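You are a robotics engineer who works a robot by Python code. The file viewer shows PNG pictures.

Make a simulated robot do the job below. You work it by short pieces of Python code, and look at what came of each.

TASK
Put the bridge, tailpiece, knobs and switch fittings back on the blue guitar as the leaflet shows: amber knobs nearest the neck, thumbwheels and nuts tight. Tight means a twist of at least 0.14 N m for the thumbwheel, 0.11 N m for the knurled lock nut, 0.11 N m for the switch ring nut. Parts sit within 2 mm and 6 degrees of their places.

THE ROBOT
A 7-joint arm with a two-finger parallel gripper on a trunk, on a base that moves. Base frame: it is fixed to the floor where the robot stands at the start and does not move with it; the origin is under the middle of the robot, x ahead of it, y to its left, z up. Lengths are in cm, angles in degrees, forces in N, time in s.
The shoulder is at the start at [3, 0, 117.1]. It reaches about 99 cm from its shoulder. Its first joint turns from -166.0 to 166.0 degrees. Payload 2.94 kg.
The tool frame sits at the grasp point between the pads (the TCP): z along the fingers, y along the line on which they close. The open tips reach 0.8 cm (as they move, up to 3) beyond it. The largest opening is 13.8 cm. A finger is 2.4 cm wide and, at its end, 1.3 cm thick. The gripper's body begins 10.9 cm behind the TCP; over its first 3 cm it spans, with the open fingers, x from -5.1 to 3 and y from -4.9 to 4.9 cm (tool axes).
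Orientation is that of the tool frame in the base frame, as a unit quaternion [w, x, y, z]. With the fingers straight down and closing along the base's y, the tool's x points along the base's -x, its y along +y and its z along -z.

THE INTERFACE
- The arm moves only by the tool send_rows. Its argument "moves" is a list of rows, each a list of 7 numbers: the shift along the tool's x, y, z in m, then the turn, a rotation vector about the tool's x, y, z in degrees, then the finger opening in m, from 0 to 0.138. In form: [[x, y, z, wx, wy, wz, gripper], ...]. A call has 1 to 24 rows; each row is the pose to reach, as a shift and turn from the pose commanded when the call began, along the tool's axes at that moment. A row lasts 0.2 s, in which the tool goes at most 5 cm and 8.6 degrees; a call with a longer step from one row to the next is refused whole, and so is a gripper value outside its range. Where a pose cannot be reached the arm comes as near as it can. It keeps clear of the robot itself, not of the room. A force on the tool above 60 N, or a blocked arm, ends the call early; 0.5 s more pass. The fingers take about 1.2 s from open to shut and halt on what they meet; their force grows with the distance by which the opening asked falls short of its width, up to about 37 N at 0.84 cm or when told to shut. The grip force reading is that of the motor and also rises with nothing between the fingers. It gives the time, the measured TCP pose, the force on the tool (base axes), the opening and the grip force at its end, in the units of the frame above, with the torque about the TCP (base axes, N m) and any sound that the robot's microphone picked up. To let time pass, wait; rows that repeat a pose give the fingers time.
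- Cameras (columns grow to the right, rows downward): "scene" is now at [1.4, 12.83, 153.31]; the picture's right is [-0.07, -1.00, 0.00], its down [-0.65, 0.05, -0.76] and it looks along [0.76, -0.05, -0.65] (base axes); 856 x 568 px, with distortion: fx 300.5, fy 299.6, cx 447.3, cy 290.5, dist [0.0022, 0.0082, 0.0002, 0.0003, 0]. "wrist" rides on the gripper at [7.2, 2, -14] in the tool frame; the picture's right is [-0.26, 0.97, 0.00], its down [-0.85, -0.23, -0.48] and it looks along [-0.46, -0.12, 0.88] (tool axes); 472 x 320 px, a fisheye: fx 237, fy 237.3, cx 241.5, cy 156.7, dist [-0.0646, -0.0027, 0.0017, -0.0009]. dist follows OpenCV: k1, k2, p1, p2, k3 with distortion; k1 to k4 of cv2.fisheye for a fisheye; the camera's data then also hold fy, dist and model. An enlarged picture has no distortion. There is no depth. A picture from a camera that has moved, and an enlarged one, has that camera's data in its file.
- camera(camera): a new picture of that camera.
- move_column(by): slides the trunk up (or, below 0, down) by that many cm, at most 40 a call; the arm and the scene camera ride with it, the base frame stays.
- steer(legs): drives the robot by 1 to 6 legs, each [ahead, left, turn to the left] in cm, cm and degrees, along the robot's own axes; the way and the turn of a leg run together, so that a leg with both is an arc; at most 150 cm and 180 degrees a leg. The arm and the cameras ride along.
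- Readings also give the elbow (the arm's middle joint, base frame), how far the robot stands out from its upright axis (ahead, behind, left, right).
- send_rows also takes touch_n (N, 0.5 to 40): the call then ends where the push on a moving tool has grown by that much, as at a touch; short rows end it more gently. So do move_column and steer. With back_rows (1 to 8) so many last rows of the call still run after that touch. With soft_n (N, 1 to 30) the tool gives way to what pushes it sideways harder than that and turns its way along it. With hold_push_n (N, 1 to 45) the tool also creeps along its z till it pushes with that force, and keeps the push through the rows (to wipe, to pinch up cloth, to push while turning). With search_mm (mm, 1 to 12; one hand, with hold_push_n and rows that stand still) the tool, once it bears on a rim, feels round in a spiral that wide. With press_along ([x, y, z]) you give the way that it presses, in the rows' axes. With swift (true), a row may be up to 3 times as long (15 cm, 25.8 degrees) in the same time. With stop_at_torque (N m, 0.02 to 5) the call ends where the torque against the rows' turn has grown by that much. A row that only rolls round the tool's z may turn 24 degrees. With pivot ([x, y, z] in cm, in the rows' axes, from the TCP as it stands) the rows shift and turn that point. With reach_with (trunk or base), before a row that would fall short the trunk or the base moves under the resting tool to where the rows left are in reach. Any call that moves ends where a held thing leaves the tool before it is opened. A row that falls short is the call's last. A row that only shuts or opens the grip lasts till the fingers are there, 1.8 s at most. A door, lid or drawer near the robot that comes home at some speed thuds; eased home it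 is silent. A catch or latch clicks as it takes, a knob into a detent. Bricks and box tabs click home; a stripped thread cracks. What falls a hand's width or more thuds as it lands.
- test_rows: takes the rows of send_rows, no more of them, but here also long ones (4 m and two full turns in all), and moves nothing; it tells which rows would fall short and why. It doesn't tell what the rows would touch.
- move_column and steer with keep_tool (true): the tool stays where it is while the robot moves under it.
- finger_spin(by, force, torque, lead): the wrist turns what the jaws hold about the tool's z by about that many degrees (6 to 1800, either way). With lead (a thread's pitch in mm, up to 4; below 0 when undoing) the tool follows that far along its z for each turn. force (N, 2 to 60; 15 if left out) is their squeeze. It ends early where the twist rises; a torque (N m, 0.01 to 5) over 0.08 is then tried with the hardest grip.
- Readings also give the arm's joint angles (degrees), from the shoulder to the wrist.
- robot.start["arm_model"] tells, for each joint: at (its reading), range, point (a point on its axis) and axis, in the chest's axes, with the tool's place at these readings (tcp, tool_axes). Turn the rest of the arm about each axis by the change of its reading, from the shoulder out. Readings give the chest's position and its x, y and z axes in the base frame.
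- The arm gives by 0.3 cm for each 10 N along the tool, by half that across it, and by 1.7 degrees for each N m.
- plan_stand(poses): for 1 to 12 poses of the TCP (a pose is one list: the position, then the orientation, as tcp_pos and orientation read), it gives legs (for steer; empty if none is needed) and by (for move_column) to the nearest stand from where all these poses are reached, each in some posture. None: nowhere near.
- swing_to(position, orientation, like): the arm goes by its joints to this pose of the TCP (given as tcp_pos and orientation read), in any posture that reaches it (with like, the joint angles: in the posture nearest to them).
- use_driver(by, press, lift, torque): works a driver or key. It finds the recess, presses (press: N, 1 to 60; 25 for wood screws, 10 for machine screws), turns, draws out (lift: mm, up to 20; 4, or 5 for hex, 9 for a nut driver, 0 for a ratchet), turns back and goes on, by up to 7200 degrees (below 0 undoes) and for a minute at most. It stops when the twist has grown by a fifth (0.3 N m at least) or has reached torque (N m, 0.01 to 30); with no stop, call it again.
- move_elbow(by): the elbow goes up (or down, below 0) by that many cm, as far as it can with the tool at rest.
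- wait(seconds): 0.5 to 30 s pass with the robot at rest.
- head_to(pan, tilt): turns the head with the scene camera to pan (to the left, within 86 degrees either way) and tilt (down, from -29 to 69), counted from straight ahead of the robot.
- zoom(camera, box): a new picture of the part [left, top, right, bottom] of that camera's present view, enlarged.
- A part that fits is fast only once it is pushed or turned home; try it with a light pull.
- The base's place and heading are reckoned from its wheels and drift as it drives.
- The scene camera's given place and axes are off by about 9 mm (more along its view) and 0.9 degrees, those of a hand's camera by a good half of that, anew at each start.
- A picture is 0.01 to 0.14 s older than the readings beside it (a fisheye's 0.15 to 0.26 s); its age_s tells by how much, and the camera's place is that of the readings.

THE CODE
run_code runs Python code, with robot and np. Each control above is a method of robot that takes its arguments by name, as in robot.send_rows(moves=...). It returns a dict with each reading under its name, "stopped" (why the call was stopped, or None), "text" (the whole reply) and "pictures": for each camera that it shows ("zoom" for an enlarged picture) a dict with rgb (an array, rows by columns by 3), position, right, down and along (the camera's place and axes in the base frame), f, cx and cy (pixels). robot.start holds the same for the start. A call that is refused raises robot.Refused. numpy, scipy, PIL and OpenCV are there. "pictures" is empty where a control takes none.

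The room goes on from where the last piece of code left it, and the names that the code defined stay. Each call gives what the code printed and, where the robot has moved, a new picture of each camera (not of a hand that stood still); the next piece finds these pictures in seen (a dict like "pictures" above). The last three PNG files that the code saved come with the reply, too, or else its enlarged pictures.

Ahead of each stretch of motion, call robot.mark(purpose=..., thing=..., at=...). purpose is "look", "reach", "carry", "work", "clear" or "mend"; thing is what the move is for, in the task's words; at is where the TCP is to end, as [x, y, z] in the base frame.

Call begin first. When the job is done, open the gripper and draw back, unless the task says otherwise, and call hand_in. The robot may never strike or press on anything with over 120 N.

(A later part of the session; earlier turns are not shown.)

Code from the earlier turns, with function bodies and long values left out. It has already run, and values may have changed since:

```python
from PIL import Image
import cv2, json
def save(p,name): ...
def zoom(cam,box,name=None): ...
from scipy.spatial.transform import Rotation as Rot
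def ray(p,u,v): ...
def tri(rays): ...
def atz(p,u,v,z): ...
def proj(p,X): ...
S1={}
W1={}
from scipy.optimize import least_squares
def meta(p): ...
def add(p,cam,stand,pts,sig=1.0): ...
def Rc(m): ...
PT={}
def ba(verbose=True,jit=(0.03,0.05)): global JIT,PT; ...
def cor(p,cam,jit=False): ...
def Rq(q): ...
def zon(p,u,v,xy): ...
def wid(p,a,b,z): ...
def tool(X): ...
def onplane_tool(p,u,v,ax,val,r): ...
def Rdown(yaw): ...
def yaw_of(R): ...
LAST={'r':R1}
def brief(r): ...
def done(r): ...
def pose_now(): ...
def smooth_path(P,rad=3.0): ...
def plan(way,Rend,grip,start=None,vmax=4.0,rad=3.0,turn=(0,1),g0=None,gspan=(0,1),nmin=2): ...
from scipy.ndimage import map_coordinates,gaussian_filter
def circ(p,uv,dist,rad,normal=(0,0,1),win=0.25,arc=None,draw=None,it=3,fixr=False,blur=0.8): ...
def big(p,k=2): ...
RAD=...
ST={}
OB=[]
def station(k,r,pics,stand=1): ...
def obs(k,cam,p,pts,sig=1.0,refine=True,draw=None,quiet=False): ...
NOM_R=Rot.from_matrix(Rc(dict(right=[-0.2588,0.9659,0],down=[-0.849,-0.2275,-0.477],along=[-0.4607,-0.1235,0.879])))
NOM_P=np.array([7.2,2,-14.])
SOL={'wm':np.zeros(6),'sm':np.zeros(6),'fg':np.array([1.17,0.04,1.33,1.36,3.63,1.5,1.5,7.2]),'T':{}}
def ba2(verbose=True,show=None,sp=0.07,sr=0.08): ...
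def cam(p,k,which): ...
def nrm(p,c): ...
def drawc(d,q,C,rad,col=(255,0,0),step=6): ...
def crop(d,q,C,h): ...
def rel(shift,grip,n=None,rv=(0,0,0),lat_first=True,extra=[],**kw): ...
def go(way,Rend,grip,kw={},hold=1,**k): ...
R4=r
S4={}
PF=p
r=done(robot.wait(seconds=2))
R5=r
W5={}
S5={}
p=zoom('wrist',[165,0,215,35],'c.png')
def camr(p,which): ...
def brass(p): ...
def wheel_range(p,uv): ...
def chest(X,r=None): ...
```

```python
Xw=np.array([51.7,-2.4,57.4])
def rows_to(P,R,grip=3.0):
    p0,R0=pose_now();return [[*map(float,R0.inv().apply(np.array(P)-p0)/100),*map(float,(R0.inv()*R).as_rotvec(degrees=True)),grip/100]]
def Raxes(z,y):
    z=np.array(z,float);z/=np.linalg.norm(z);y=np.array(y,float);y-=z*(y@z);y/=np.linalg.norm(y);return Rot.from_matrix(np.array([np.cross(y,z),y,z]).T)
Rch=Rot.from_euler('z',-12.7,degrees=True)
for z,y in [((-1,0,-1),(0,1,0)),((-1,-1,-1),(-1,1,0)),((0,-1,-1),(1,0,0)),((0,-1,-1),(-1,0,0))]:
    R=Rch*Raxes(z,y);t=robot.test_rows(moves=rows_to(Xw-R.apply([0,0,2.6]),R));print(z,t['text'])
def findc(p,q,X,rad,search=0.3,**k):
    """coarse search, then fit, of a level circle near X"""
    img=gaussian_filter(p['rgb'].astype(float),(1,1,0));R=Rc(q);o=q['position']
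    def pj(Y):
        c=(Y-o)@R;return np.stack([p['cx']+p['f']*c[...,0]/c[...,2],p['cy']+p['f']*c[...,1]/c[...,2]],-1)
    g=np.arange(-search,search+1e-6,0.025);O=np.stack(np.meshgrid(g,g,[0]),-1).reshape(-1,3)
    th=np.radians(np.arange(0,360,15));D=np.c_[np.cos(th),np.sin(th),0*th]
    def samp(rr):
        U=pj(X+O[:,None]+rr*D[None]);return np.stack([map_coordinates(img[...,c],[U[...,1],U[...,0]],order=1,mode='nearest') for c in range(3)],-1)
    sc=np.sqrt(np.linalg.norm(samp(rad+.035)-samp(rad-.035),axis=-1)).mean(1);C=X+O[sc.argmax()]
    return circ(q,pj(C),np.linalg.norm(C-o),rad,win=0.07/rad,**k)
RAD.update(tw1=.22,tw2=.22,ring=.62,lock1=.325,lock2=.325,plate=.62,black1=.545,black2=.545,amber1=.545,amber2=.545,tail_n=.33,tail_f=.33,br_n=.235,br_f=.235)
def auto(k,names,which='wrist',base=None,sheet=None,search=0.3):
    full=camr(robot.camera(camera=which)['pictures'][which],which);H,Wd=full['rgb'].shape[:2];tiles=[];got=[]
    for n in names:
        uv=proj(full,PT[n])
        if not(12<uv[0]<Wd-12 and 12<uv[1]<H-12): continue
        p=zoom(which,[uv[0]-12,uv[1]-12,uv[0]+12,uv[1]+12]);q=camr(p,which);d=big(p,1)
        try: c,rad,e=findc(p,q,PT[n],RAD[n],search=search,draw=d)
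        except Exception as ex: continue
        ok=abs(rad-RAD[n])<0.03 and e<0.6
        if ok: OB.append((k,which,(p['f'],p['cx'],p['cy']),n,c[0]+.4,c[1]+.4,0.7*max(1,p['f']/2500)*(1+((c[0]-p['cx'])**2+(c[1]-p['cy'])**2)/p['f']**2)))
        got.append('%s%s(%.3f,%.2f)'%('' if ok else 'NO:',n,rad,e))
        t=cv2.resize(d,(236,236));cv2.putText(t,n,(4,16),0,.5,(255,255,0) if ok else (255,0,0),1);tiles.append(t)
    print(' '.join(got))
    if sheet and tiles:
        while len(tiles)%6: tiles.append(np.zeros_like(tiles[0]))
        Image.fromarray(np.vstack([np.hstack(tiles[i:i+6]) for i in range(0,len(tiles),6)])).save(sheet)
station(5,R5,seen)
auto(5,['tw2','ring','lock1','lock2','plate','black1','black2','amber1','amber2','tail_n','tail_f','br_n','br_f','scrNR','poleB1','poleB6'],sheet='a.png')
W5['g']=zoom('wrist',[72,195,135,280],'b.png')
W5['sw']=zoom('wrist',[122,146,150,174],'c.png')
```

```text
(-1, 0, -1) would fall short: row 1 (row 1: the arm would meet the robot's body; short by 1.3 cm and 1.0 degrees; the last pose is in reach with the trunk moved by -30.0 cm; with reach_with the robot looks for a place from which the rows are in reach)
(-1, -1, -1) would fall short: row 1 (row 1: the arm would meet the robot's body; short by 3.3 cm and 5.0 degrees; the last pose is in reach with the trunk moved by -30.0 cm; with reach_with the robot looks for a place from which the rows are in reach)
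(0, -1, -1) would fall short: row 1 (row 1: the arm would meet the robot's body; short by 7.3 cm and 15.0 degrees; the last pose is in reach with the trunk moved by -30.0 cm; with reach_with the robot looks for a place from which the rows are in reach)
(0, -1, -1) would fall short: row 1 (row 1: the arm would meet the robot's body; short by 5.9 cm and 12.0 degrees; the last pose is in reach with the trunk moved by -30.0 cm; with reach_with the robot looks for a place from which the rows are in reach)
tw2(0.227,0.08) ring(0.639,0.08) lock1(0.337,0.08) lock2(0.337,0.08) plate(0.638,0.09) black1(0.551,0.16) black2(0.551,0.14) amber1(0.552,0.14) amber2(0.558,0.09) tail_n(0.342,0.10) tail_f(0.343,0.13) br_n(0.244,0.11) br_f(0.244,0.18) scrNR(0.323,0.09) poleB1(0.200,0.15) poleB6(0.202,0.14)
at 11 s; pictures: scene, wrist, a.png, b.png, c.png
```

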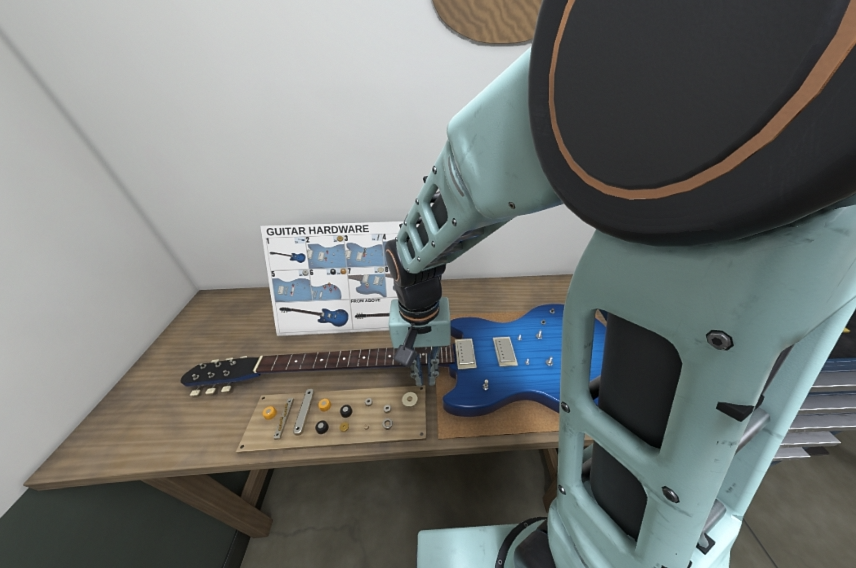

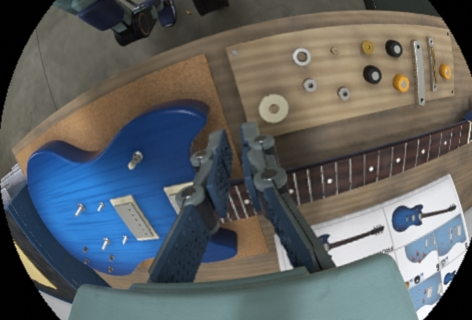

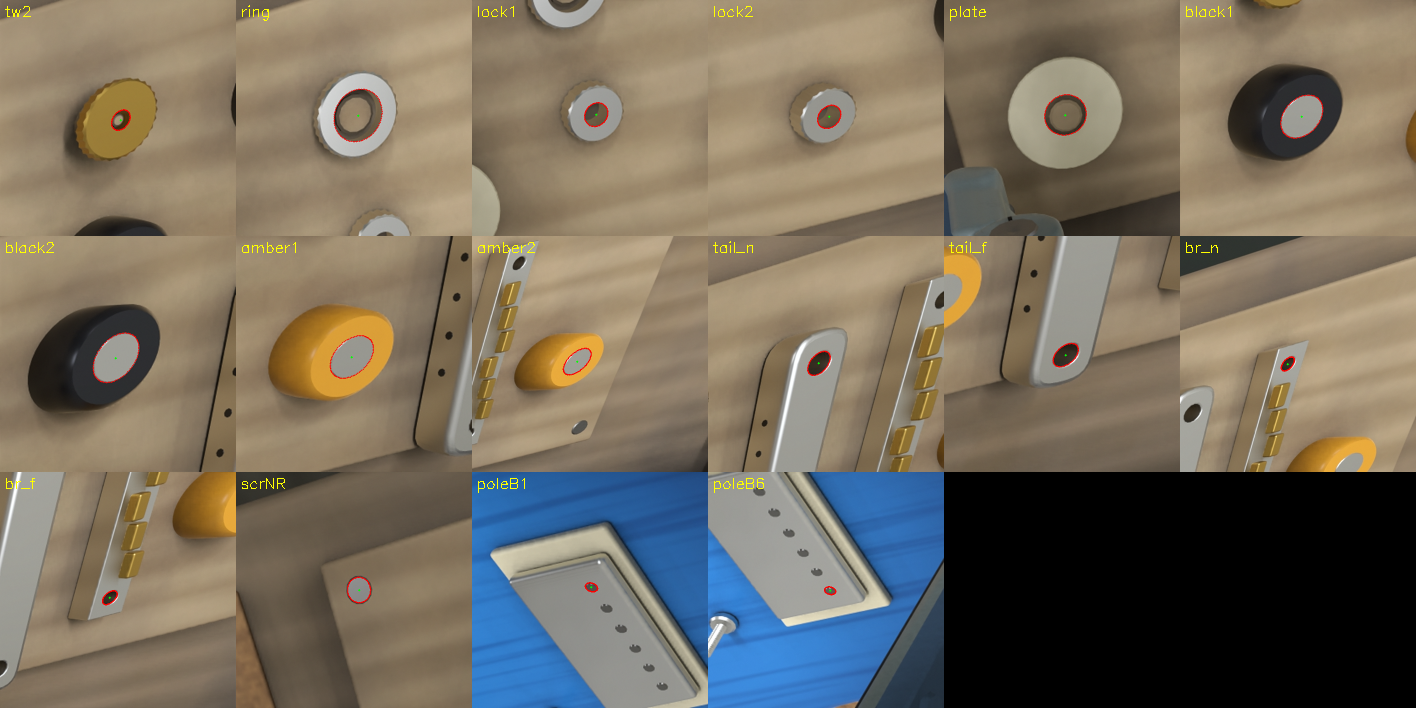

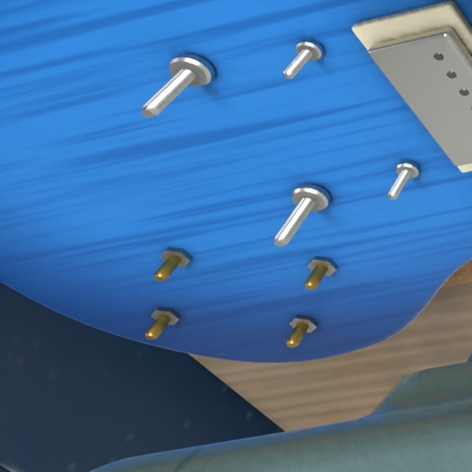

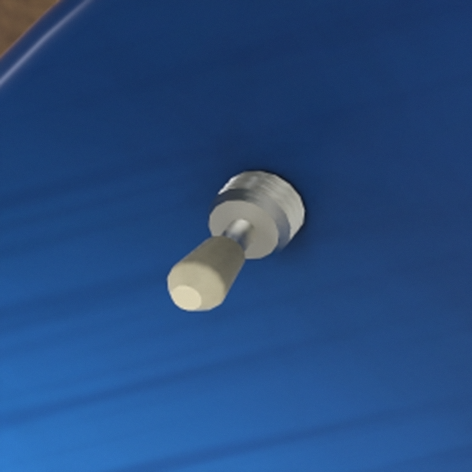

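```python
obs(5,'wrist',W5['g'],dict(tn_top=(148,112.5),tf_top=(279,243),bn_top=(287,76),bf_top=(391,197),p1=(311.5,287),p2=(291,345),p3=(159.5,278),p4=(150,336)),1.2)
obs(5,'wrist',W5['sw'],dict(sw_top=(186.5,297.5)))
# the wrist picture of station 2 was taken 0.2 s before rest: give it a station of its own
ST[2.5]=ST[2];OB[:]=[((2.5,)+o[1:] if (o[0]==2 and o[1]=='wrist') else o) for o in OB]
auto(5,['tw2','ring','lock1','lock2','plate','black1','black2','amber1','amber2','tail_n','tail_f','br_n','br_f','scrNR','scrFR','scrFL','poleB1','poleB6','poleN1','poleN6'],'scene')
W5['f']=zoom('wrist',[183,115,283,205],'a.png')
S5['f']=zoom('scene',[395,350,455,390],'b.png')
```

```text
tw2(0.226,0.12) ring(0.636,0.10) lock1(0.335,0.09) lock2(0.335,0.09) plate(0.634,0.09) black1(0.546,0.17) black2(0.547,0.17) amber1(0.549,0.09) amber2(0.549,0.16) tail_n(0.346,0.19) tail_f(0.345,0.17) br_n(0.250,0.18) br_f(0.249,0.29) scrNR(0.361,0.19) scrFR(0.362,0.18) scrFL(0.357,0.16) poleB1(0.197,0.19) poleB6(0.198,0.18) poleN1(0.198,0.10) poleN6(0.197,0.09)
at 11 s; pictures: a.png, b.png
```

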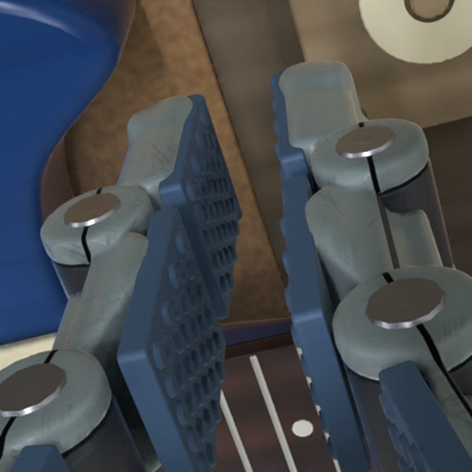

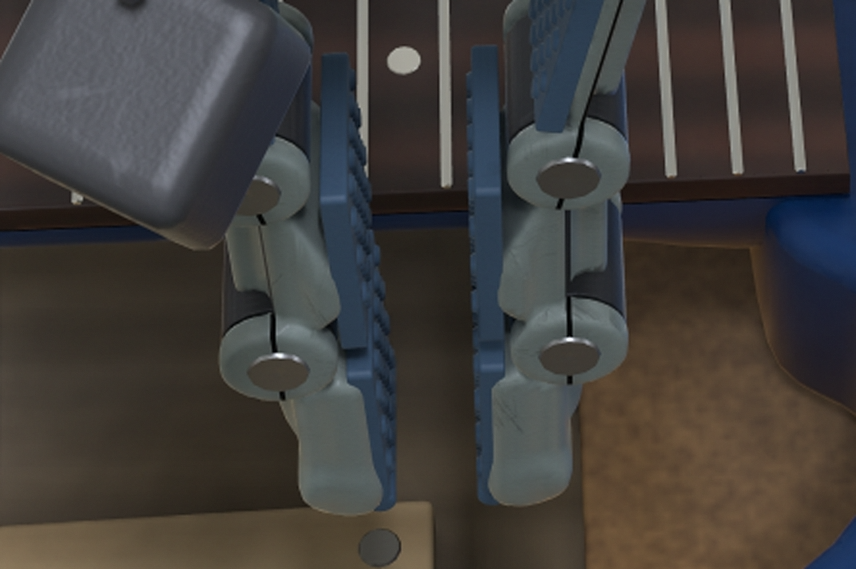

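```python
obs(5,'wrist',W5['f'],{'@L pin1':(364,139),'@R pin1':(91.5,207.5),'@L pin2':(405,300),'@R pin2':(26,386.5)},1.0)
obs(5,'wrist',W5['f'],{'@L tipN':(272,76),'@R tipN':(201,96),'@R tipF':(241,215)},2.0)
obs(5,'scene',S5['f'],{'@L pin1':(278,373),'@R pin1':(569,358),'@R pin2':(568,180),'@L tipN':(393,506),'@R tipN':(479,502)},1.0)
import time;t0=time.time();ba2();print(time.time()-t0)
```

```text
wm [ 0.299  0.341 -0.107 -0.324  0.128  0.486] [0.037 0.026 0.064 0.098 0.095 0.063]
sm [-0.137  1.177 -0.392 -0.146 -0.683 -0.481] drift [-0.213 -0.03  -0.096]
fg [1.191 0.051 1.341 1.382 3.648 1.365 1.486 7.684] rms 0.3811404911680774
st 1 [ 77.24   -9.434 114.659] J [ 0.009  0.015 -0.03   0.028 -0.053  0.036] reach 0.768 w 13.77
st 2 [70.205 14.322 96.368] J [ 0.006 -0.022 -0.     0.004  0.019 -0.011] reach 2.923 w 3.02
st 2.5 [70.181 14.389 96.672] J [-0.017  0.045  0.304 -0.083 -0.026 -0.003] reach 2.883 w 3.02
st 5 [ 71.308   0.971 101.946] J [ 0.014 -0.036 -0.083  0.001  0.025 -0.024] reach 2.774 w 1.14
amber1 [77.61  23.099 90.184] [0.066 0.057 0.117] 6
amber2 [79.034 34.581 90.183] [0.083 0.081 0.131] 4
bf_top [ 80.688 -25.538  94.063] [0.088 0.097 0.125] 5
black1 [74.847 18.549 90.163] [0.06  0.049 0.112] 5
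black2 [72.585 23.549 90.182] [0.061 0.057 0.115] 6
bn_top [ 73.445 -23.973  94.106] [0.073 0.083 0.113] 5
br_f [80.629 30.655 89.613] [0.082 0.074 0.129] 5
br_n [73.413 32.219 89.613] [0.073 0.074 0.126] 4
lock1 [72.862  9.779 89.701] [0.056 0.042 0.11 ] 5
lock2 [75.636 13.61  89.698] [0.059 0.045 0.111] 6
p1 [ 84.137 -34.3    93.588] [0.116 0.125 0.139] 3
p2 [ 87.163 -38.8    93.685] [0.127 0.139 0.142] 3
p3 [ 80.174 -40.     93.658] [0.109 0.133 0.134] 3
p4 [ 83.318 -44.61   93.615] [0.122 0.149 0.14 ] 3
plate [73.514  4.602 89.863] [0.056 0.042 0.11 ] 5
poleB1 [ 75.771 -18.826  93.448] [0.066 0.068 0.104] 3
poleB6 [ 80.666 -19.881  93.436] [0.075 0.074 0.11 ] 3
poleN1 [77.825 -9.229 93.469] [0.065 0.053 0.112] 2
poleN6 [ 82.716 -10.281  93.466] [0.079 0.059 0.125] 2
ring [69.183 10.14  90.3  ] [0.052 0.041 0.106] 6
scrFL [83.592 36.764 88.838] [0.102 0.093 0.148] 3
scrFR [76.006  1.402 88.79 ] [0.063 0.045 0.115] 4
scrNR [65.635  3.641 88.805] [0.053 0.043 0.11 ] 4
sw_top [ 70.051 -12.06   95.261] [0.057 0.064 0.107] 4
tail_f [81.355 26.452 89.997] [0.078 0.066 0.125] 5
tail_n [73.349 28.18  90.007] [0.068 0.065 0.121] 5
tf_top [ 80.    -30.733  94.967] [0.096 0.108 0.123] 4
tn_top [ 71.965 -28.99   94.963] [0.076 0.092 0.112] 5
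tw1 [70.136 14.539 90.087] [0.054 0.044 0.109] 4
tw2 [71.076 18.939 90.105] [0.057 0.049 0.111] 6
big 0 wrist lock2 [0.754 3.55 ]
0.5931191444396973
at 11 s; pictures: none, as the robot has not moved
```

```python
def reach(w): return -3.83+np.sqrt(6.78**2-(w/2+1.486-3.42)**2)
def at(k): return SOL['T'][k]['p'].copy(),SOL['T'][k]['R']
tg=PT['tw2']+[0,0,reach(1.8)-0.80]
robot.mark(purpose='reach',thing='thumbwheel',at=tg.round(1).tolist())
rows=plan([tg+[0,0,8],tg],Rdown(-12),3.0,start=at(5),rad=4).tolist()
rows+=[rows[-1]]
r=done(robot.send_rows(moves=rows))
def snap(k):
    r=LAST['r'];station(k,r,dict(wrist=robot.camera(camera='wrist')['pictures']['wrist'],scene=robot.camera(camera='scene')['pictures']['scene']))
snap(6)
auto(6,['tw2','ring','lock1','black2','amber1','amber2','tail_n','tail_f','br_n','br_f','scrNR','plate'],sheet='a.png')
ba2(show=['tw2'])
def intool(k,X): p,R=at(k);return R.inv().apply(np.array(X)-p)
print(intool(6,PT['tw2']))
W6=zoom('wrist',[195,105,295,195],'b.png');S6=zoom('scene',[310,398,376,442],'c.png')
```

```text
t 13.7 tcp [71.08, 18.83, 92.29] yaw -11.8 z-axis [-0.002  0.002 -1.   ] F [-0.2, 0.3, 0.5] Tq [0.0, -0.02, 0.01] w 2.98 gf 0.0 | stopped: None
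  joints [-46.9, 29.5, 4.0, 117.0, -3.5, 33.5, 52.4] chest [34.11, -6.65, 117.12]
  > joints allow a turn about the tool's z of: [180.0, -270.0]
tw2(0.217,0.13) NO:ring(0.606,1.29) NO:lock1(0.323,1.01) black2(0.528,0.26) NO:amber1(0.536,1.01) NO:amber2(0.528,1.33) tail_n(0.333,0.23) NO:tail_f(0.331,0.92) br_n(0.242,0.32) NO:br_f(0.211,0.68) NO:scrNR(0.353,0.73) NO:plate(0.628,1.06)
wm [ 0.295  0.355 -0.121 -0.298  0.08   0.466] [0.038 0.026 0.064 0.099 0.095 0.062]
sm [-0.17   1.182 -0.447 -0.189 -0.644 -0.522] drift [-0.121 -0.065 -0.092]
fg [1.192 0.055 1.338 1.387 3.653 1.354 1.492 7.687] rms 0.3881161386834204
st 2 [70.191 14.344 96.367] J [-0.007  0.    -0.001 -0.007  0.02  -0.011] reach 3.074 w 3.02
st 2.5 [70.156 14.415 96.553] J [-0.042  0.071  0.185 -0.098 -0.02  -0.004] reach 2.895 w 3.02
st 5 [ 71.289   0.968 101.851] J [-0.005 -0.04  -0.177 -0.012  0.032 -0.023] reach 2.787 w 1.14
st 6 [71.071 18.884 92.462] J [ 0.073 -0.023  0.241  0.009 -0.005  0.025] reach 2.900 w 2.98
tw2 [71.061 18.967 89.936] [0.051 0.041 0.108] 7
big 0 wrist lock2 [0.77  3.531]
[0.022 0.073 2.526]
at 14 s; pictures: scene, wrist, a.png, b.png, c.png
```

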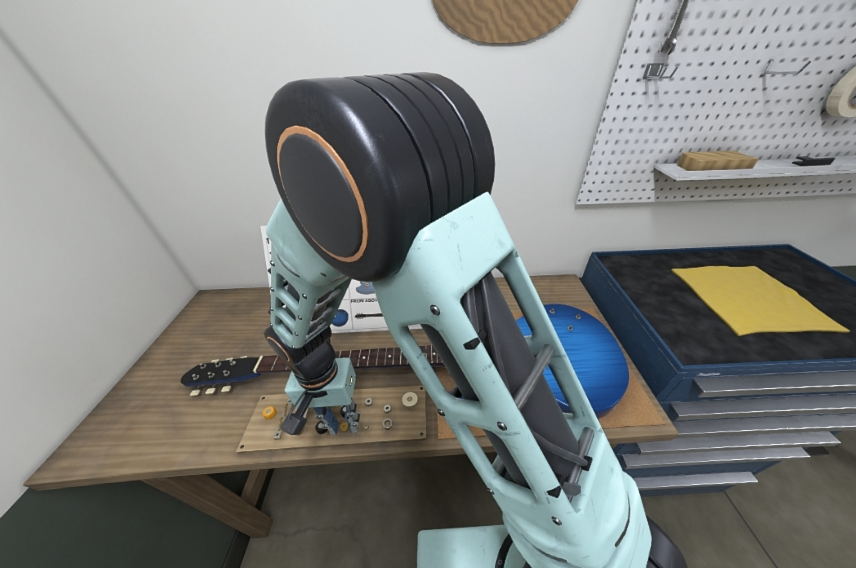

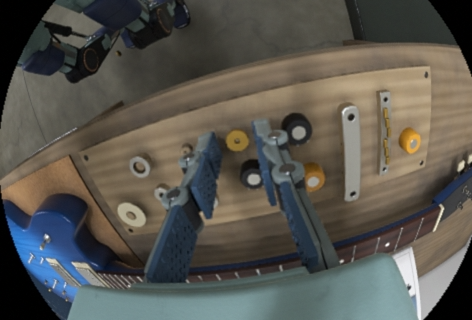

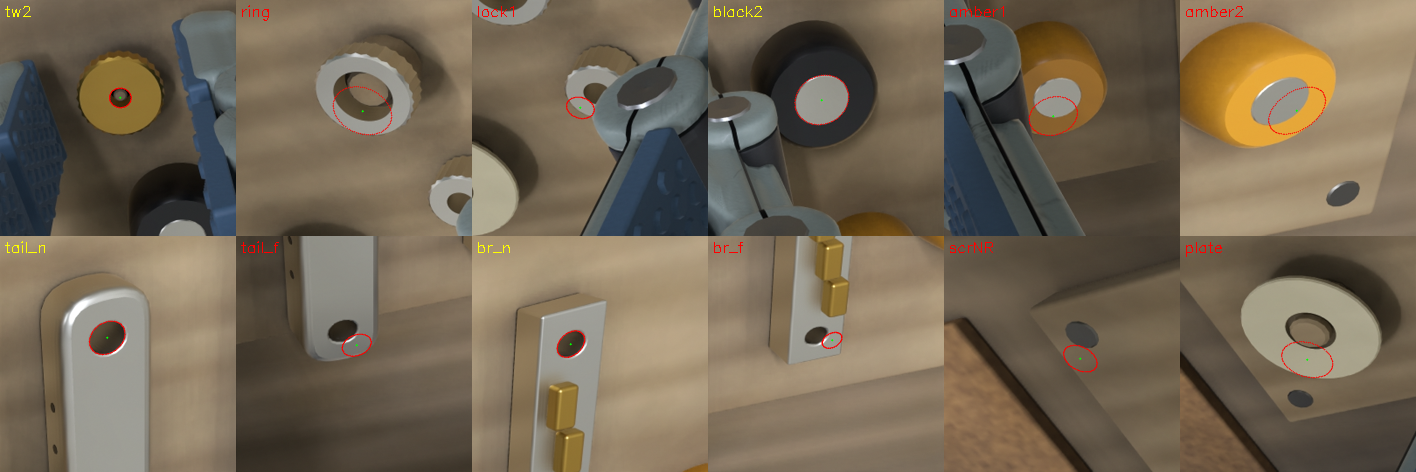

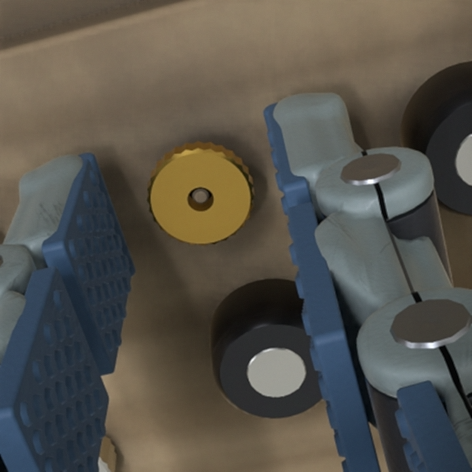

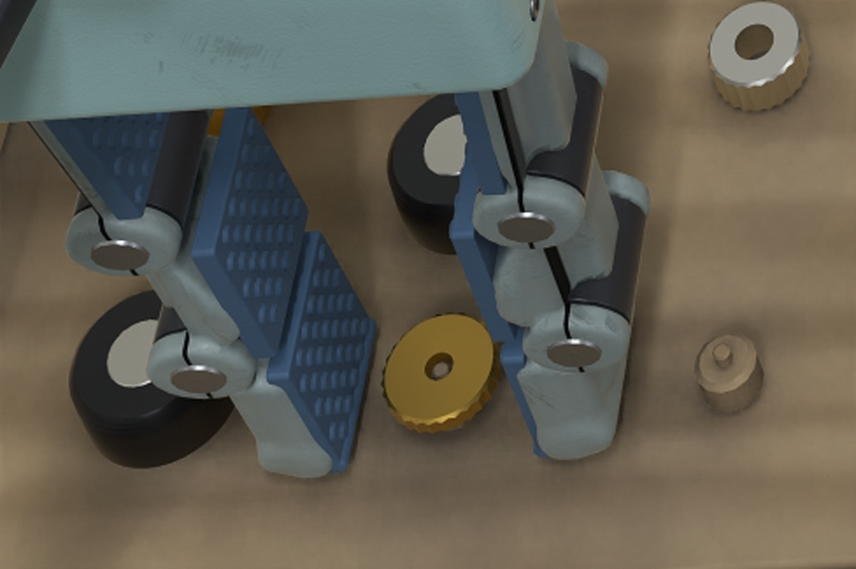

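```python
OB[:]=[o for o in OB if o[0]!=6];del ST[6]
src='''
LOOSE={2.5}
LEVEL=[['tw1','tw2'],['lock1','lock2'],['amber1','amber2','black1','black2'],['br_n','br_f'],['tail_n','tail_f'],['scrFL','scrFR','scrNR'],['poleB1','poleB6','poleN1','poleN6'],['p1','p2','p3','p4'],['bn_top','bf_top'],['tn_top','tf_top']]
def ba2(verbose=True,show=None,sp=0.06,sr=0.08):
    ks=sorted(ST);nk=len(ks)
    cnt={}
    for o in OB:
        if o[3][0]!='@': cnt.setdefault(o[3],set()).add((o[0] if o[1]=='wrist' else ST[o[0]]['stand'],o[1]))
    names=sorted(n for n in cnt if len(cnt[n])>=2);ob=[o for o in OB if o[3] in names or o[3][0]=='@']
    for n in names:
        if n not in PT: PT[n]=tri([ray({**{a:b for a,b in ST[o[0]][o[1][0]].items() if a!='dist'},'f':o[2][0],'cx':o[2][1],'cy':o[2][2]},o[4],o[5]) for o in ob if o[3]==n])[0]
    TR=[];TP=[]
    for k in ks:
        s=ST[k];Rw=Rot.from_matrix(Rc(s['w']))*NOM_R.inv();Rr=Rq(s['r']['orientation'])
        Rm=Rot.concatenate([Rw,Rr]).mean();TR.append(Rm);TP.append((np.array(s['r']['tcp_pos'])+np.array(s['w']['position'])-Rm.apply(NOM_P))/2)
    TR=Rot.concatenate(TR);TP=np.array(TP)
    SR=Rot.from_matrix([Rc(ST[k]['s']) for k in ks]);SP=np.array([ST[k]['s']['position'] for k in ks])
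    hw=np.array([ST[k]['r']['grip_width']/2 for k in ks]);opn=hw>6.8
    SG=np.array([([0.5]*3+[0.3]*3 if k in LOOSE else [sp]*3+[sr]*3)+[.03]*6 for k in ks])
    ki=np.array([ks.index(o[0]) for o in ob]);isw=np.array([o[1]=='wrist' for o in ob]);ist=np.array([o[3][0]=='@' for o in ob])
    ni=np.array([0 if o[3][0]=='@' else names.index(o[3]) for o in ob]);s0=np.array([ST[o[0]]['stand']==0 for o in ob])
    sgn=np.array([1 if o[3][1]=='L' else -1 for o in ob]);fi=np.array([['tipN','tipF','pin1','pin2'].index(o[3][3:]) if o[3][0]=='@' else 0 for o in ob])
    f=np.array([o[2][0] for o in ob]);uv=np.array([[o[4]-o[2][1],o[5]-o[2][2]] for o in ob]);sg=np.array([o[6] for o in ob])
    lv=np.array([(names.index(g[0]),names.index(b)) for g in LEVEL for b in g[1:] if g[0] in names and b in names])
    def res(x):
        wm,sm,dr,fg=x[:6],x[6:12],x[12:15],x[15:23];J=x[23:23+13*nk].reshape(nk,13);XX=x[23+13*nk:].reshape(-1,3);X=XX[ni].copy()
        X[s0]=Rot.from_rotvec([0,0,dr[2]],degrees=True).apply(X[s0])+[dr[0],dr[1],0]
        tR=(Rot.from_rotvec(J[:,3:6],degrees=True)*TR).as_matrix();tP=TP+J[:,:3]
        Fo=np.array([[fg[0],fg[1],0],[-fg[0],fg[1],0],fg[2:5],fg[5:8]])[fi]
        Xt=np.c_[Fo[:,0],sgn*(hw[ki]+Fo[:,1]),J[ki,12]-Fo[:,2]]
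        X[ist]=(np.einsum('nij,nj->ni',tR[ki],Xt)+tP[ki])[ist]
        wR=tR@(NOM_R*Rot.from_rotvec(wm[3:],degrees=True)).as_matrix();wP=tP+tR@(NOM_P+wm[:3])
        sR=(SR*Rot.from_rotvec(sm[3:]+J[:,9:12],degrees=True)).as_matrix();sP=SP+SR.apply(sm[:3]+J[:,6:9])
        cR=np.where(isw[:,None,None],wR[ki],sR[ki]);cP=np.where(isw[:,None],wP[ki],sP[ki])
        q=np.einsum('nji,nj->ni',cR,X-cP);e=(f[:,None]*q[:,:2]/q[:,2:]-uv)/sg[:,None]
        res.out=(tR,tP,sR,sP,J)
        return np.concatenate([e.ravel(),(XX[lv[:,0],2]-XX[lv[:,1],2])/0.015,wm/[.35,.35,.45,.35,.35,.35],sm/[.6,.6,.9,.6,.6,.6],dr,(fg-[1.17,0.04,1.33,1.36,3.63,1.5,1.5,7.2])/[.04,.08,.5,.5,.5,.5,.5,1],(J[:,:12]/SG).ravel(),np.where(opn,(J[:,12]-0.77)/0.05,(J[:,12]-2.9)/1.0)])
    J0=np.array([SOL['T'].get(k,{}).get('J',np.r_[np.zeros(12),0.8 if o else 2.9]) for k,o in zip(ks,opn)])
    s=least_squares(res,np.concatenate([SOL['wm'],SOL['sm'],SOL.get('dr',np.zeros(3)),SOL['fg'],J0.ravel(),np.array([PT[n] for n in names]).ravel()]),loss='soft_l1',f_scale=2,max_nfev=30)
    res(s.x);tR,tP,sR,sP,J=res.out;sd=np.sqrt(np.diag(np.linalg.inv(s.jac.T@s.jac)))
    SOL.update(wm=s.x[:6],sm=s.x[6:12],dr=s.x[12:15],fg=s.x[15:23])
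    for i,k in enumerate(ks): SOL['T'][k]=dict(R=Rot.from_matrix(tR[i]),p=tP[i],sR=sR[i],sP=sP[i],J=J[i],reach=J[i,12])
    PT.update({n:x for n,x in zip(names,s.x[23+13*nk:].reshape(-1,3))});e=s.fun[:2*len(ob)].reshape(-1,2)
    if verbose:
        print('wm',s.x[:6],sd[:6]);print('sm',s.x[6:12],'drift',s.x[12:15]);print('fg',s.x[15:23],'rms',np.sqrt((e**2).mean()))
        for i,k in list(enumerate(ks))[-4:]: print('st',k,tP[i],'J',J[i,:6],'reach %.3f w %.2f'%(J[i,12],2*hw[i]))
        for n,q in zip(names,sd[23+13*nk:].reshape(-1,3)):
            if show is None or n in show: print(n,PT[n],q,len(cnt[n]))
        for o,q in zip(ob,e):
            if np.abs(q).max()>2.5: print('big',o[0],o[1],o[3],q)
'''
exec(src)
r=done(robot.send_rows(moves=[[0,0,0,0,0,0,0.0158]]*3))
snap(6)
auto(6,['ring','black2','amber1','amber2','tail_n','tail_f','br_n','br_f','scrNR','plate','black1'],sheet='a.png')
auto(6,['ring','lock1','lock2','amber2','scrNR','scrFR','scrFL','plate'],'scene')
ba2(show=['tw2'])
print(intool(6,PT['tw2']))
W6=zoom('wrist',[195,105,295,195],'b.png');S6=zoom('scene',[310,398,376,442],'c.png')
```

```text
t 14.7 tcp [71.09, 18.83, 92.33] yaw -11.8 z-axis [ 0.     0.002 -1.   ] F [0.3, -0.7, 0.5] Tq [-0.01, -0.03, -0.03] w 1.69 gf 3.2 | stopped: None
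  joints [-46.9, 29.5, 4.0, 117.0, -3.5, 33.4, 52.4] chest [34.1, -6.66, 117.12]
  > mean force: [-0.12, 0.12, 0.2]
  > joints allow a turn about the tool's z of: [180.0, -270.0]
ring(0.640,0.11) black2(0.550,0.27) amber1(0.548,0.36) amber2(0.556,0.19) tail_n(0.345,0.26) tail_f(0.341,0.21) br_n(0.249,0.34) br_f(0.246,0.31) scrNR(0.363,0.20) plate(0.637,0.09) NO:black1(0.545,1.24)
ring(0.636,0.10) lock1(0.336,0.09) lock2(0.335,0.09) amber2(0.550,0.16) scrNR(0.362,0.19) scrFR(0.361,0.18) scrFL(0.358,0.17) plate(0.635,0.09)
wm [ 0.301  0.335 -0.106 -0.324  0.155  0.476] [0.033 0.02  0.063 0.079 0.074 0.06 ]
sm [-0.096  1.178 -0.437 -0.128 -0.734 -0.491] drift [-0.221  0.027 -0.134]
fg [1.191 0.051 1.341 1.383 3.646 1.367 1.486 7.684] rms 0.3697566434314581
st 2 [70.195 14.344 96.368] J [-0.003 -0.    -0.     0.007  0.019 -0.008] reach 2.903 w 3.02
st 2.5 [70.139 14.415 96.752] J [-0.06   0.072  0.384 -0.166 -0.067  0.   ] reach 2.885 w 3.02
st 5 [ 71.278   0.992 102.011] J [-0.016 -0.016 -0.017 -0.024  0.015 -0.022] reach 2.775 w 1.14
st 6 [71.051 18.883 92.265] J [ 0.044 -0.02   0.004 -0.037 -0.021  0.012] reach 2.900 w 1.69
tw2 [71.044 18.96  90.162] [0.05  0.04  0.085] 6
big 0 wrist lock2 [0.711 3.642]
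[0.023 0.069 2.103]
at 15 s; pictures: scene, wrist, a.png, b.png, c.png
```

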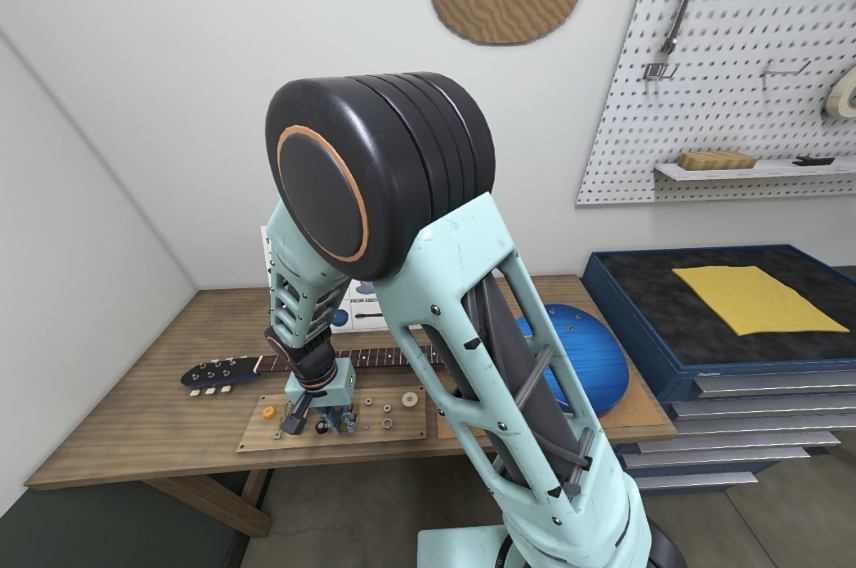

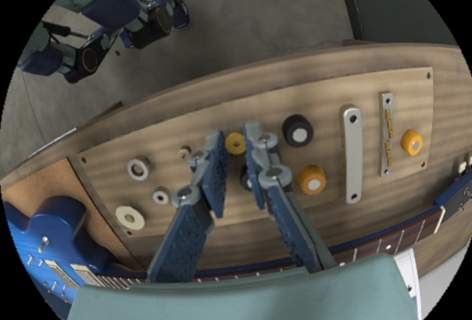

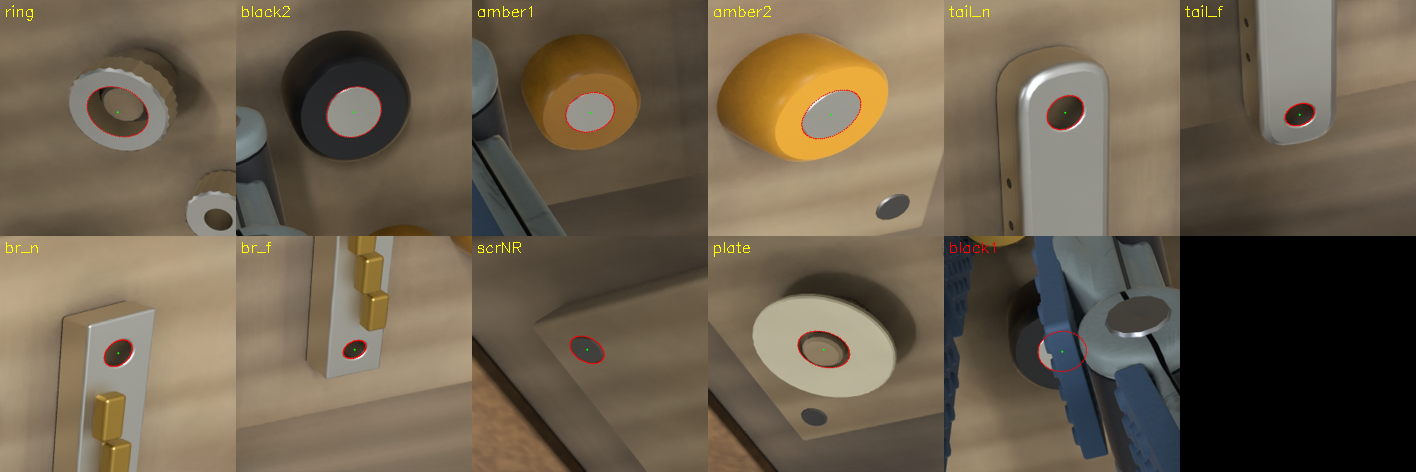

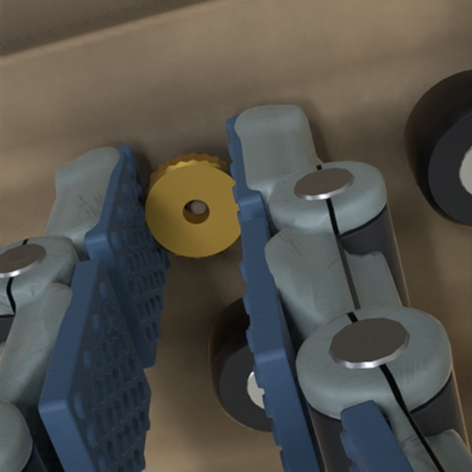

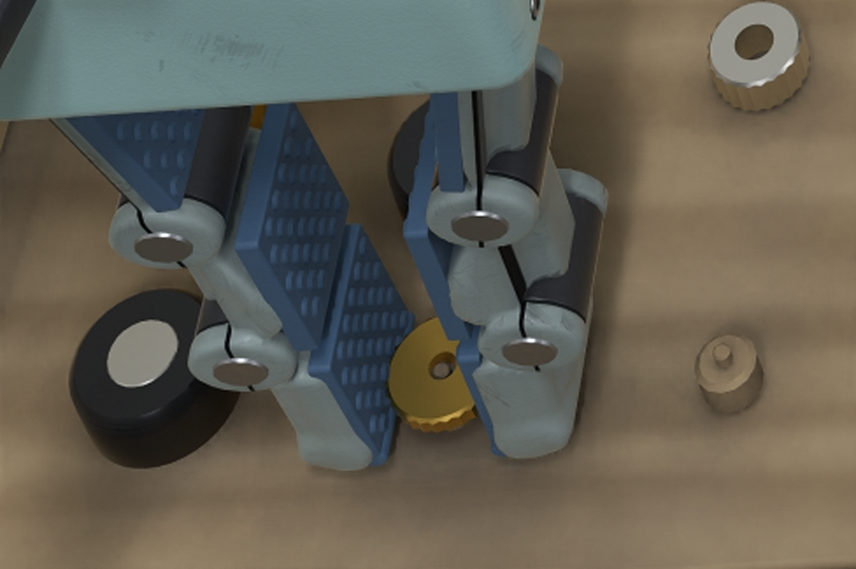

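```python
def wtool(p):
    """wrist picture with its camera placed in the tool frame"""
    q=dict(p);q['position']=NOM_P+SOL['wm'][:3];q['right'],q['down'],q['along']=(NOM_R*Rot.from_rotvec(SOL['wm'][3:],degrees=True)).as_matrix().T;return q
def held(z,rad,name=None,X0=(0,0),half=20,search=0.35,**k):
    full=wtool(robot.camera(camera='wrist')['pictures']['wrist']);X=np.array([X0[0],X0[1],z]);uv=proj(full,X)
    p=zoom('wrist',[uv[0]-half,uv[1]-half,uv[0]+half,uv[1]+half]);q=wtool(p);d=big(p,2)
    c,r_,e=findc(p,q,X,rad,search=search,draw=d,**k)
    if name: Image.fromarray(d).save(name)
    C=atz(q,c[0]+.4,c[1]+.4,z);print('held',C,'r %.3f e %.2f'%(r_,e));return C
h0=held(2.1,.225,'a.png')
robot.mark(purpose='carry',thing='thumbwheel',at=(PT['bn_top']+[0,0,2.5]).round(1).tolist())
r=rel([0,0,-0.8],1.58,n=3,extra=[1.58]*6)
h1=held(2.1,.225,'b.png');S7=zoom('scene',[310,398,376,442],'c.png')
```

```text
held [ 0.012 -0.     2.1  ] r 0.225 e 0.13
t 16.6 tcp [71.11, 18.76, 93.05] yaw -11.8 z-axis [ 0.     0.002 -1.   ] F [-0.2, -0.5, -0.4] Tq [0.0, 0.02, -0.01] w 1.69 gf 3.3 | stopped: None
  joints [-46.8, 28.5, 4.1, 117.0, -3.4, 34.5, 52.3] chest [34.1, -6.66, 117.12]
  > mean force: [-0.01, -0.16, -0.26]
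  > joints allow a turn about the tool's z of: [180.0, -270.0]
held [ 0.011 -0.     2.1  ] r 0.225 e 0.13
at 17 s; pictures: scene, wrist, a.png, b.png, c.png
```

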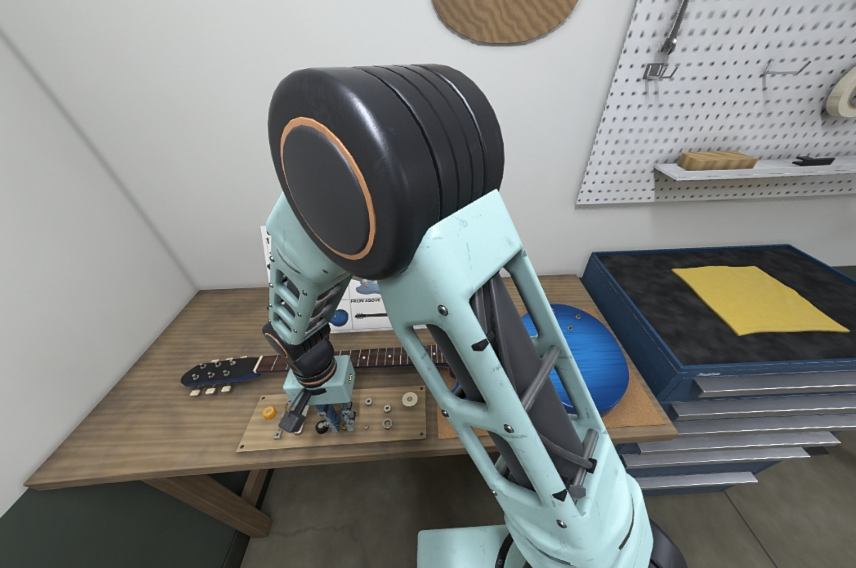

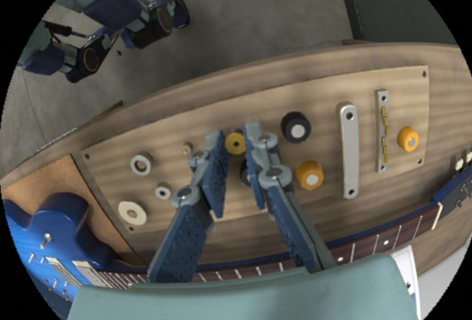

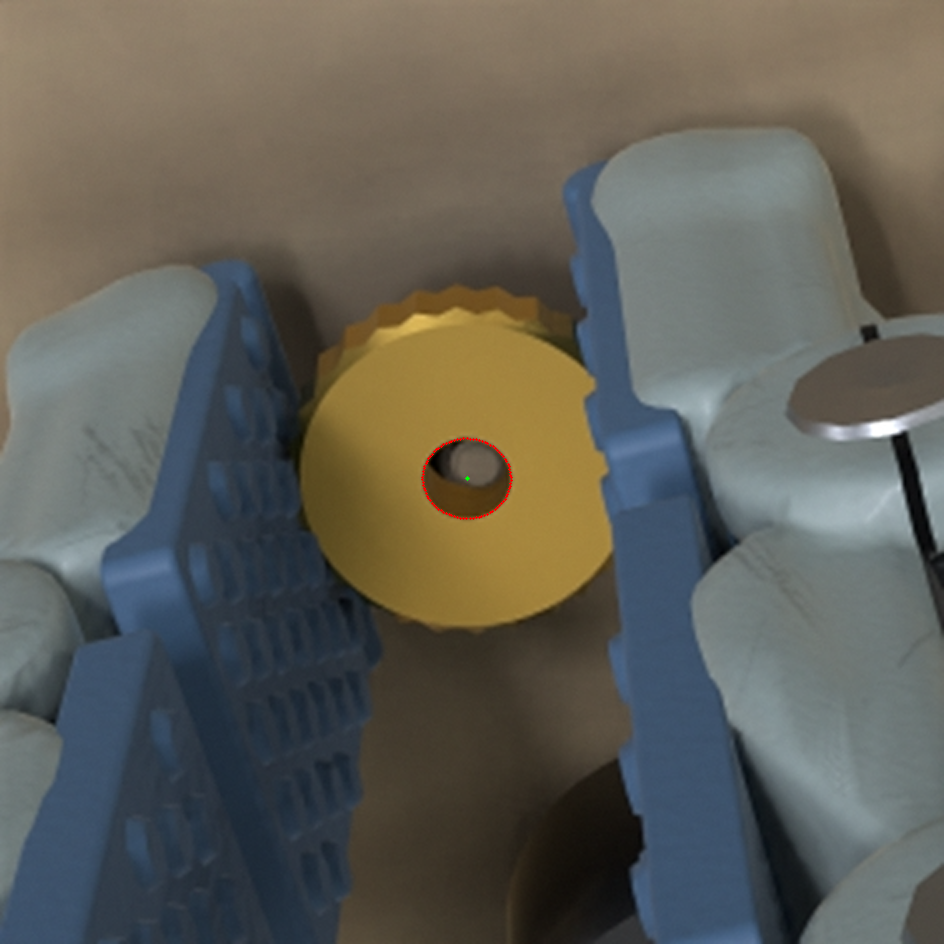

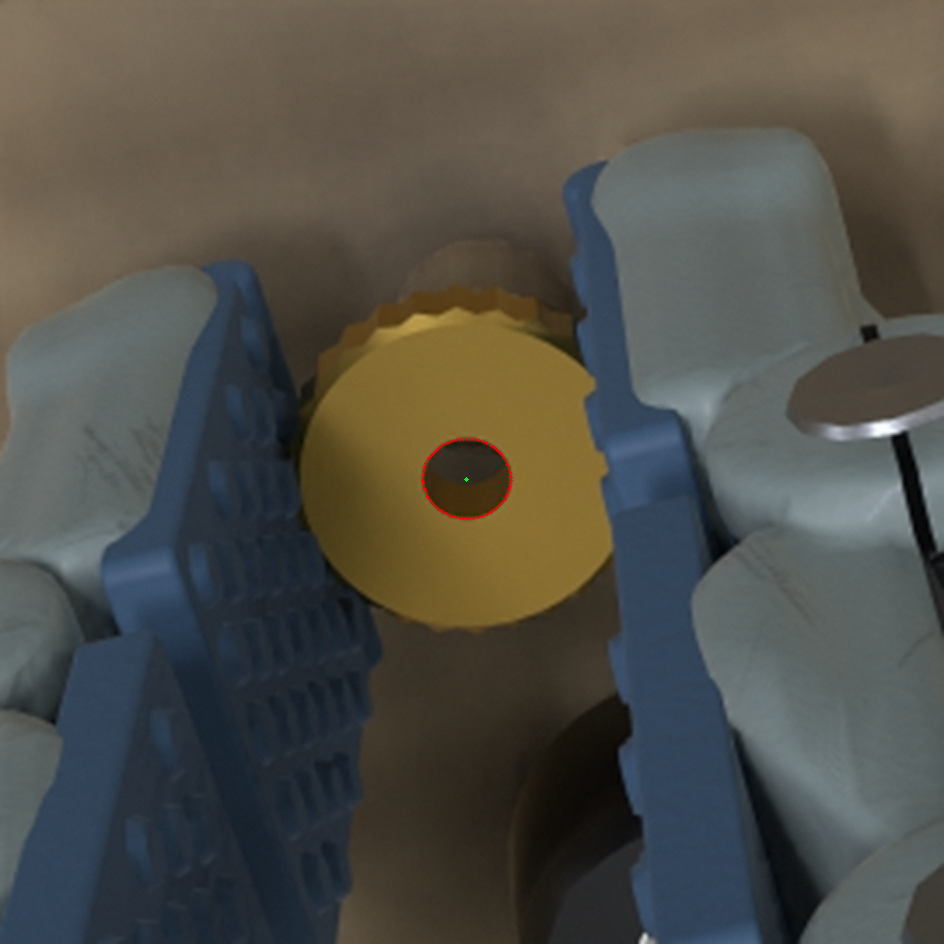

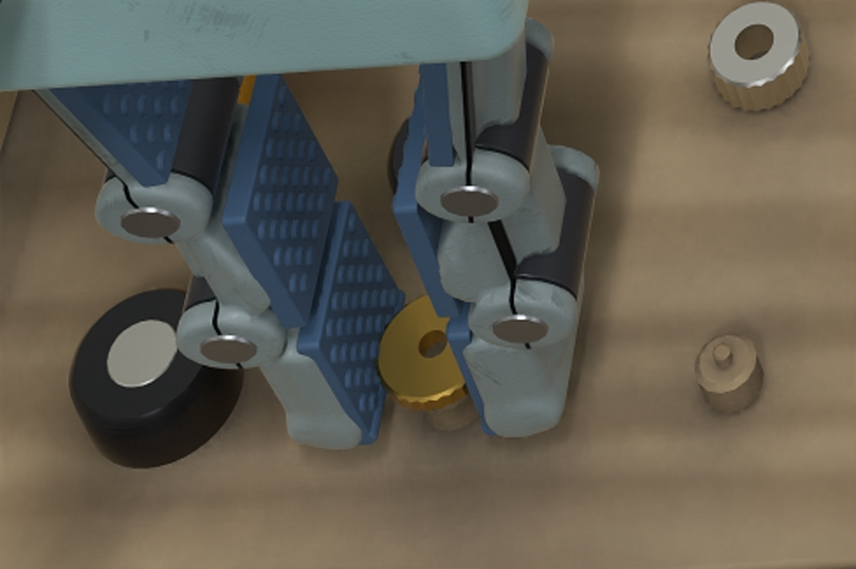

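```python
g=cam(W5['g'],5,'wrist');s=cam(S4['f'],5,'scene');w1=cam(W1['posts'],1,'wrist')
U=np.array([np.cos(np.radians(-12.2)),np.sin(np.radians(-12.2)),0]);V=np.array([-U[1],U[0],0])
print(PT['bn_top'],PT['bf_top'],PT['tn_top'],PT['poleB1'],PT['sw_top'],PT['p1'])
for n,rs in [('ring corner',[ray(g,352,27),ray(s,243,432),ray(w1,355,107)]),('cover corner',[ray(g,370,52),ray(s,219,382),ray(w1,374,133)])]:
    X,e=tri(rs);d=X-PT['bn_top'];print(n,X,e,d@U,d@V)
X=atz(s,157,126,93.0);d=X-PT['bf_top'];print('far ring corner',d@U,d@V)
sp=cam(S1['post'],1,'scene')
print('b flange top',zon(sp,226,273,PT['bn_top']),'t flange top',zon(sp,571,270,PT['tn_top']))
d=big(sp,2)
zb=PT['bn_top'][2]-1.5
for z,rr,c in [(zb,.5,(255,0,0)),(zb+.2,.42,(0,255,0))]: drawc(d,sp,[*PT['bn_top'][:2],z],rr,c)
for z,rr,c in [(zb,.8,(255,0,0)),(zb+.3,.7,(0,255,0))]: drawc(d,sp,[*PT['tn_top'][:2],z],rr,c)
Image.fromarray(d[300:750,0:1400]).save('a.png');print(zb)
```

```text
[ 73.421 -23.925  94.189] [ 80.636 -25.456  94.188] [ 71.938 -28.925  95.063] [ 75.741 -18.779  93.538] [ 70.024 -12.027  95.343] [ 84.057 -34.179  93.743]
ring corner [ 73.308 -21.411  92.851] [0.016643309755438113, 0.003990308660575853, 0.01980102287764531] -0.6419736275396706 2.4333989501898157
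cover corner [ 74.352 -21.207  93.341] [0.04121403395810171, 0.04803857939924138, 0.04730473821293425] 0.33584381253571594 2.853259263361323
far ring corner 0.6338789361089416 2.4112508877183525
b flange top (np.float64(92.852), np.float64(0.006)) t flange top (np.float64(92.992), np.float64(0.006))
92.68942721438042
at 17 s; pictures: a.png
```

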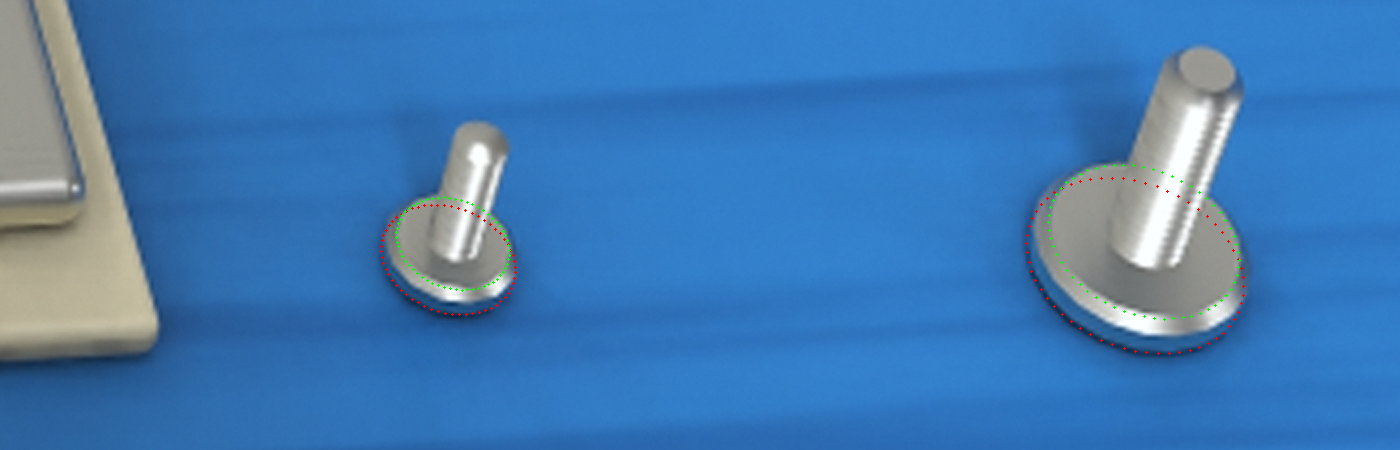

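```python
p0,_=pose_now();tg=PT['bn_top']+[0,0,5.2]
r=go([[p0[0],p0[1],100.8],[tg[0],tg[1],100.8],tg],Rdown(-57),1.58,rad=5,hold=3,turn=(0.15,0.9),vmax=4.0)
snap(7)
for i in range(2,6): PT['poleB%d'%i]=PT['poleB1']+(PT['poleB6']-PT['poleB1'])*(i-1)/5;PT['poleN%d'%i]=PT['poleN1']+(PT['poleN6']-PT['poleN1'])*(i-1)/5
for n in RAD:
    if n.startswith('pole'): RAD[n]=.198
RAD.update(ring=.636,plate=.636,lock1=.335,lock2=.335,tail_n=.344,tail_f=.344,br_n=.248,br_f=.248,scrNR=.36,scrFR=.36,scrFL=.36,black1=.55,black2=.55,amber1=.55,amber2=.55)
auto(7,['poleB1','poleB6','poleN1','poleN6','plate','scrFR'],sheet='a.png')
held(2.1,.225)
W7=zoom('wrist',[205,95,275,165],'b.png');W7w=zoom('wrist',[120,50,300,230],'c.png')
```

```text
t 21.1 tcp [73.21, -23.6, 99.51] yaw -57.2 z-axis [-0.003 -0.005 -1.   ] F [0.0, 0.1, -0.3] Tq [-0.01, 0.01, -0.02] w 1.69 gf 2.5 | stopped: None
  joints [-4.6, 17.8, -18.3, 121.2, 7.9, 42.0, 25.7] chest [34.1, -6.66, 117.12]
  > mean force: [-0.26, 0.07, -0.15]
  > joints allow a turn about the tool's z of: [190.0, -260.0]
poleB1(0.197,0.23) poleB6(0.197,0.20) poleN6(0.198,0.21)
held [ 0.013 -0.     2.1  ] r 0.226 e 0.14
at 21 s; pictures: scene, wrist, a.png, b.png, c.png
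```

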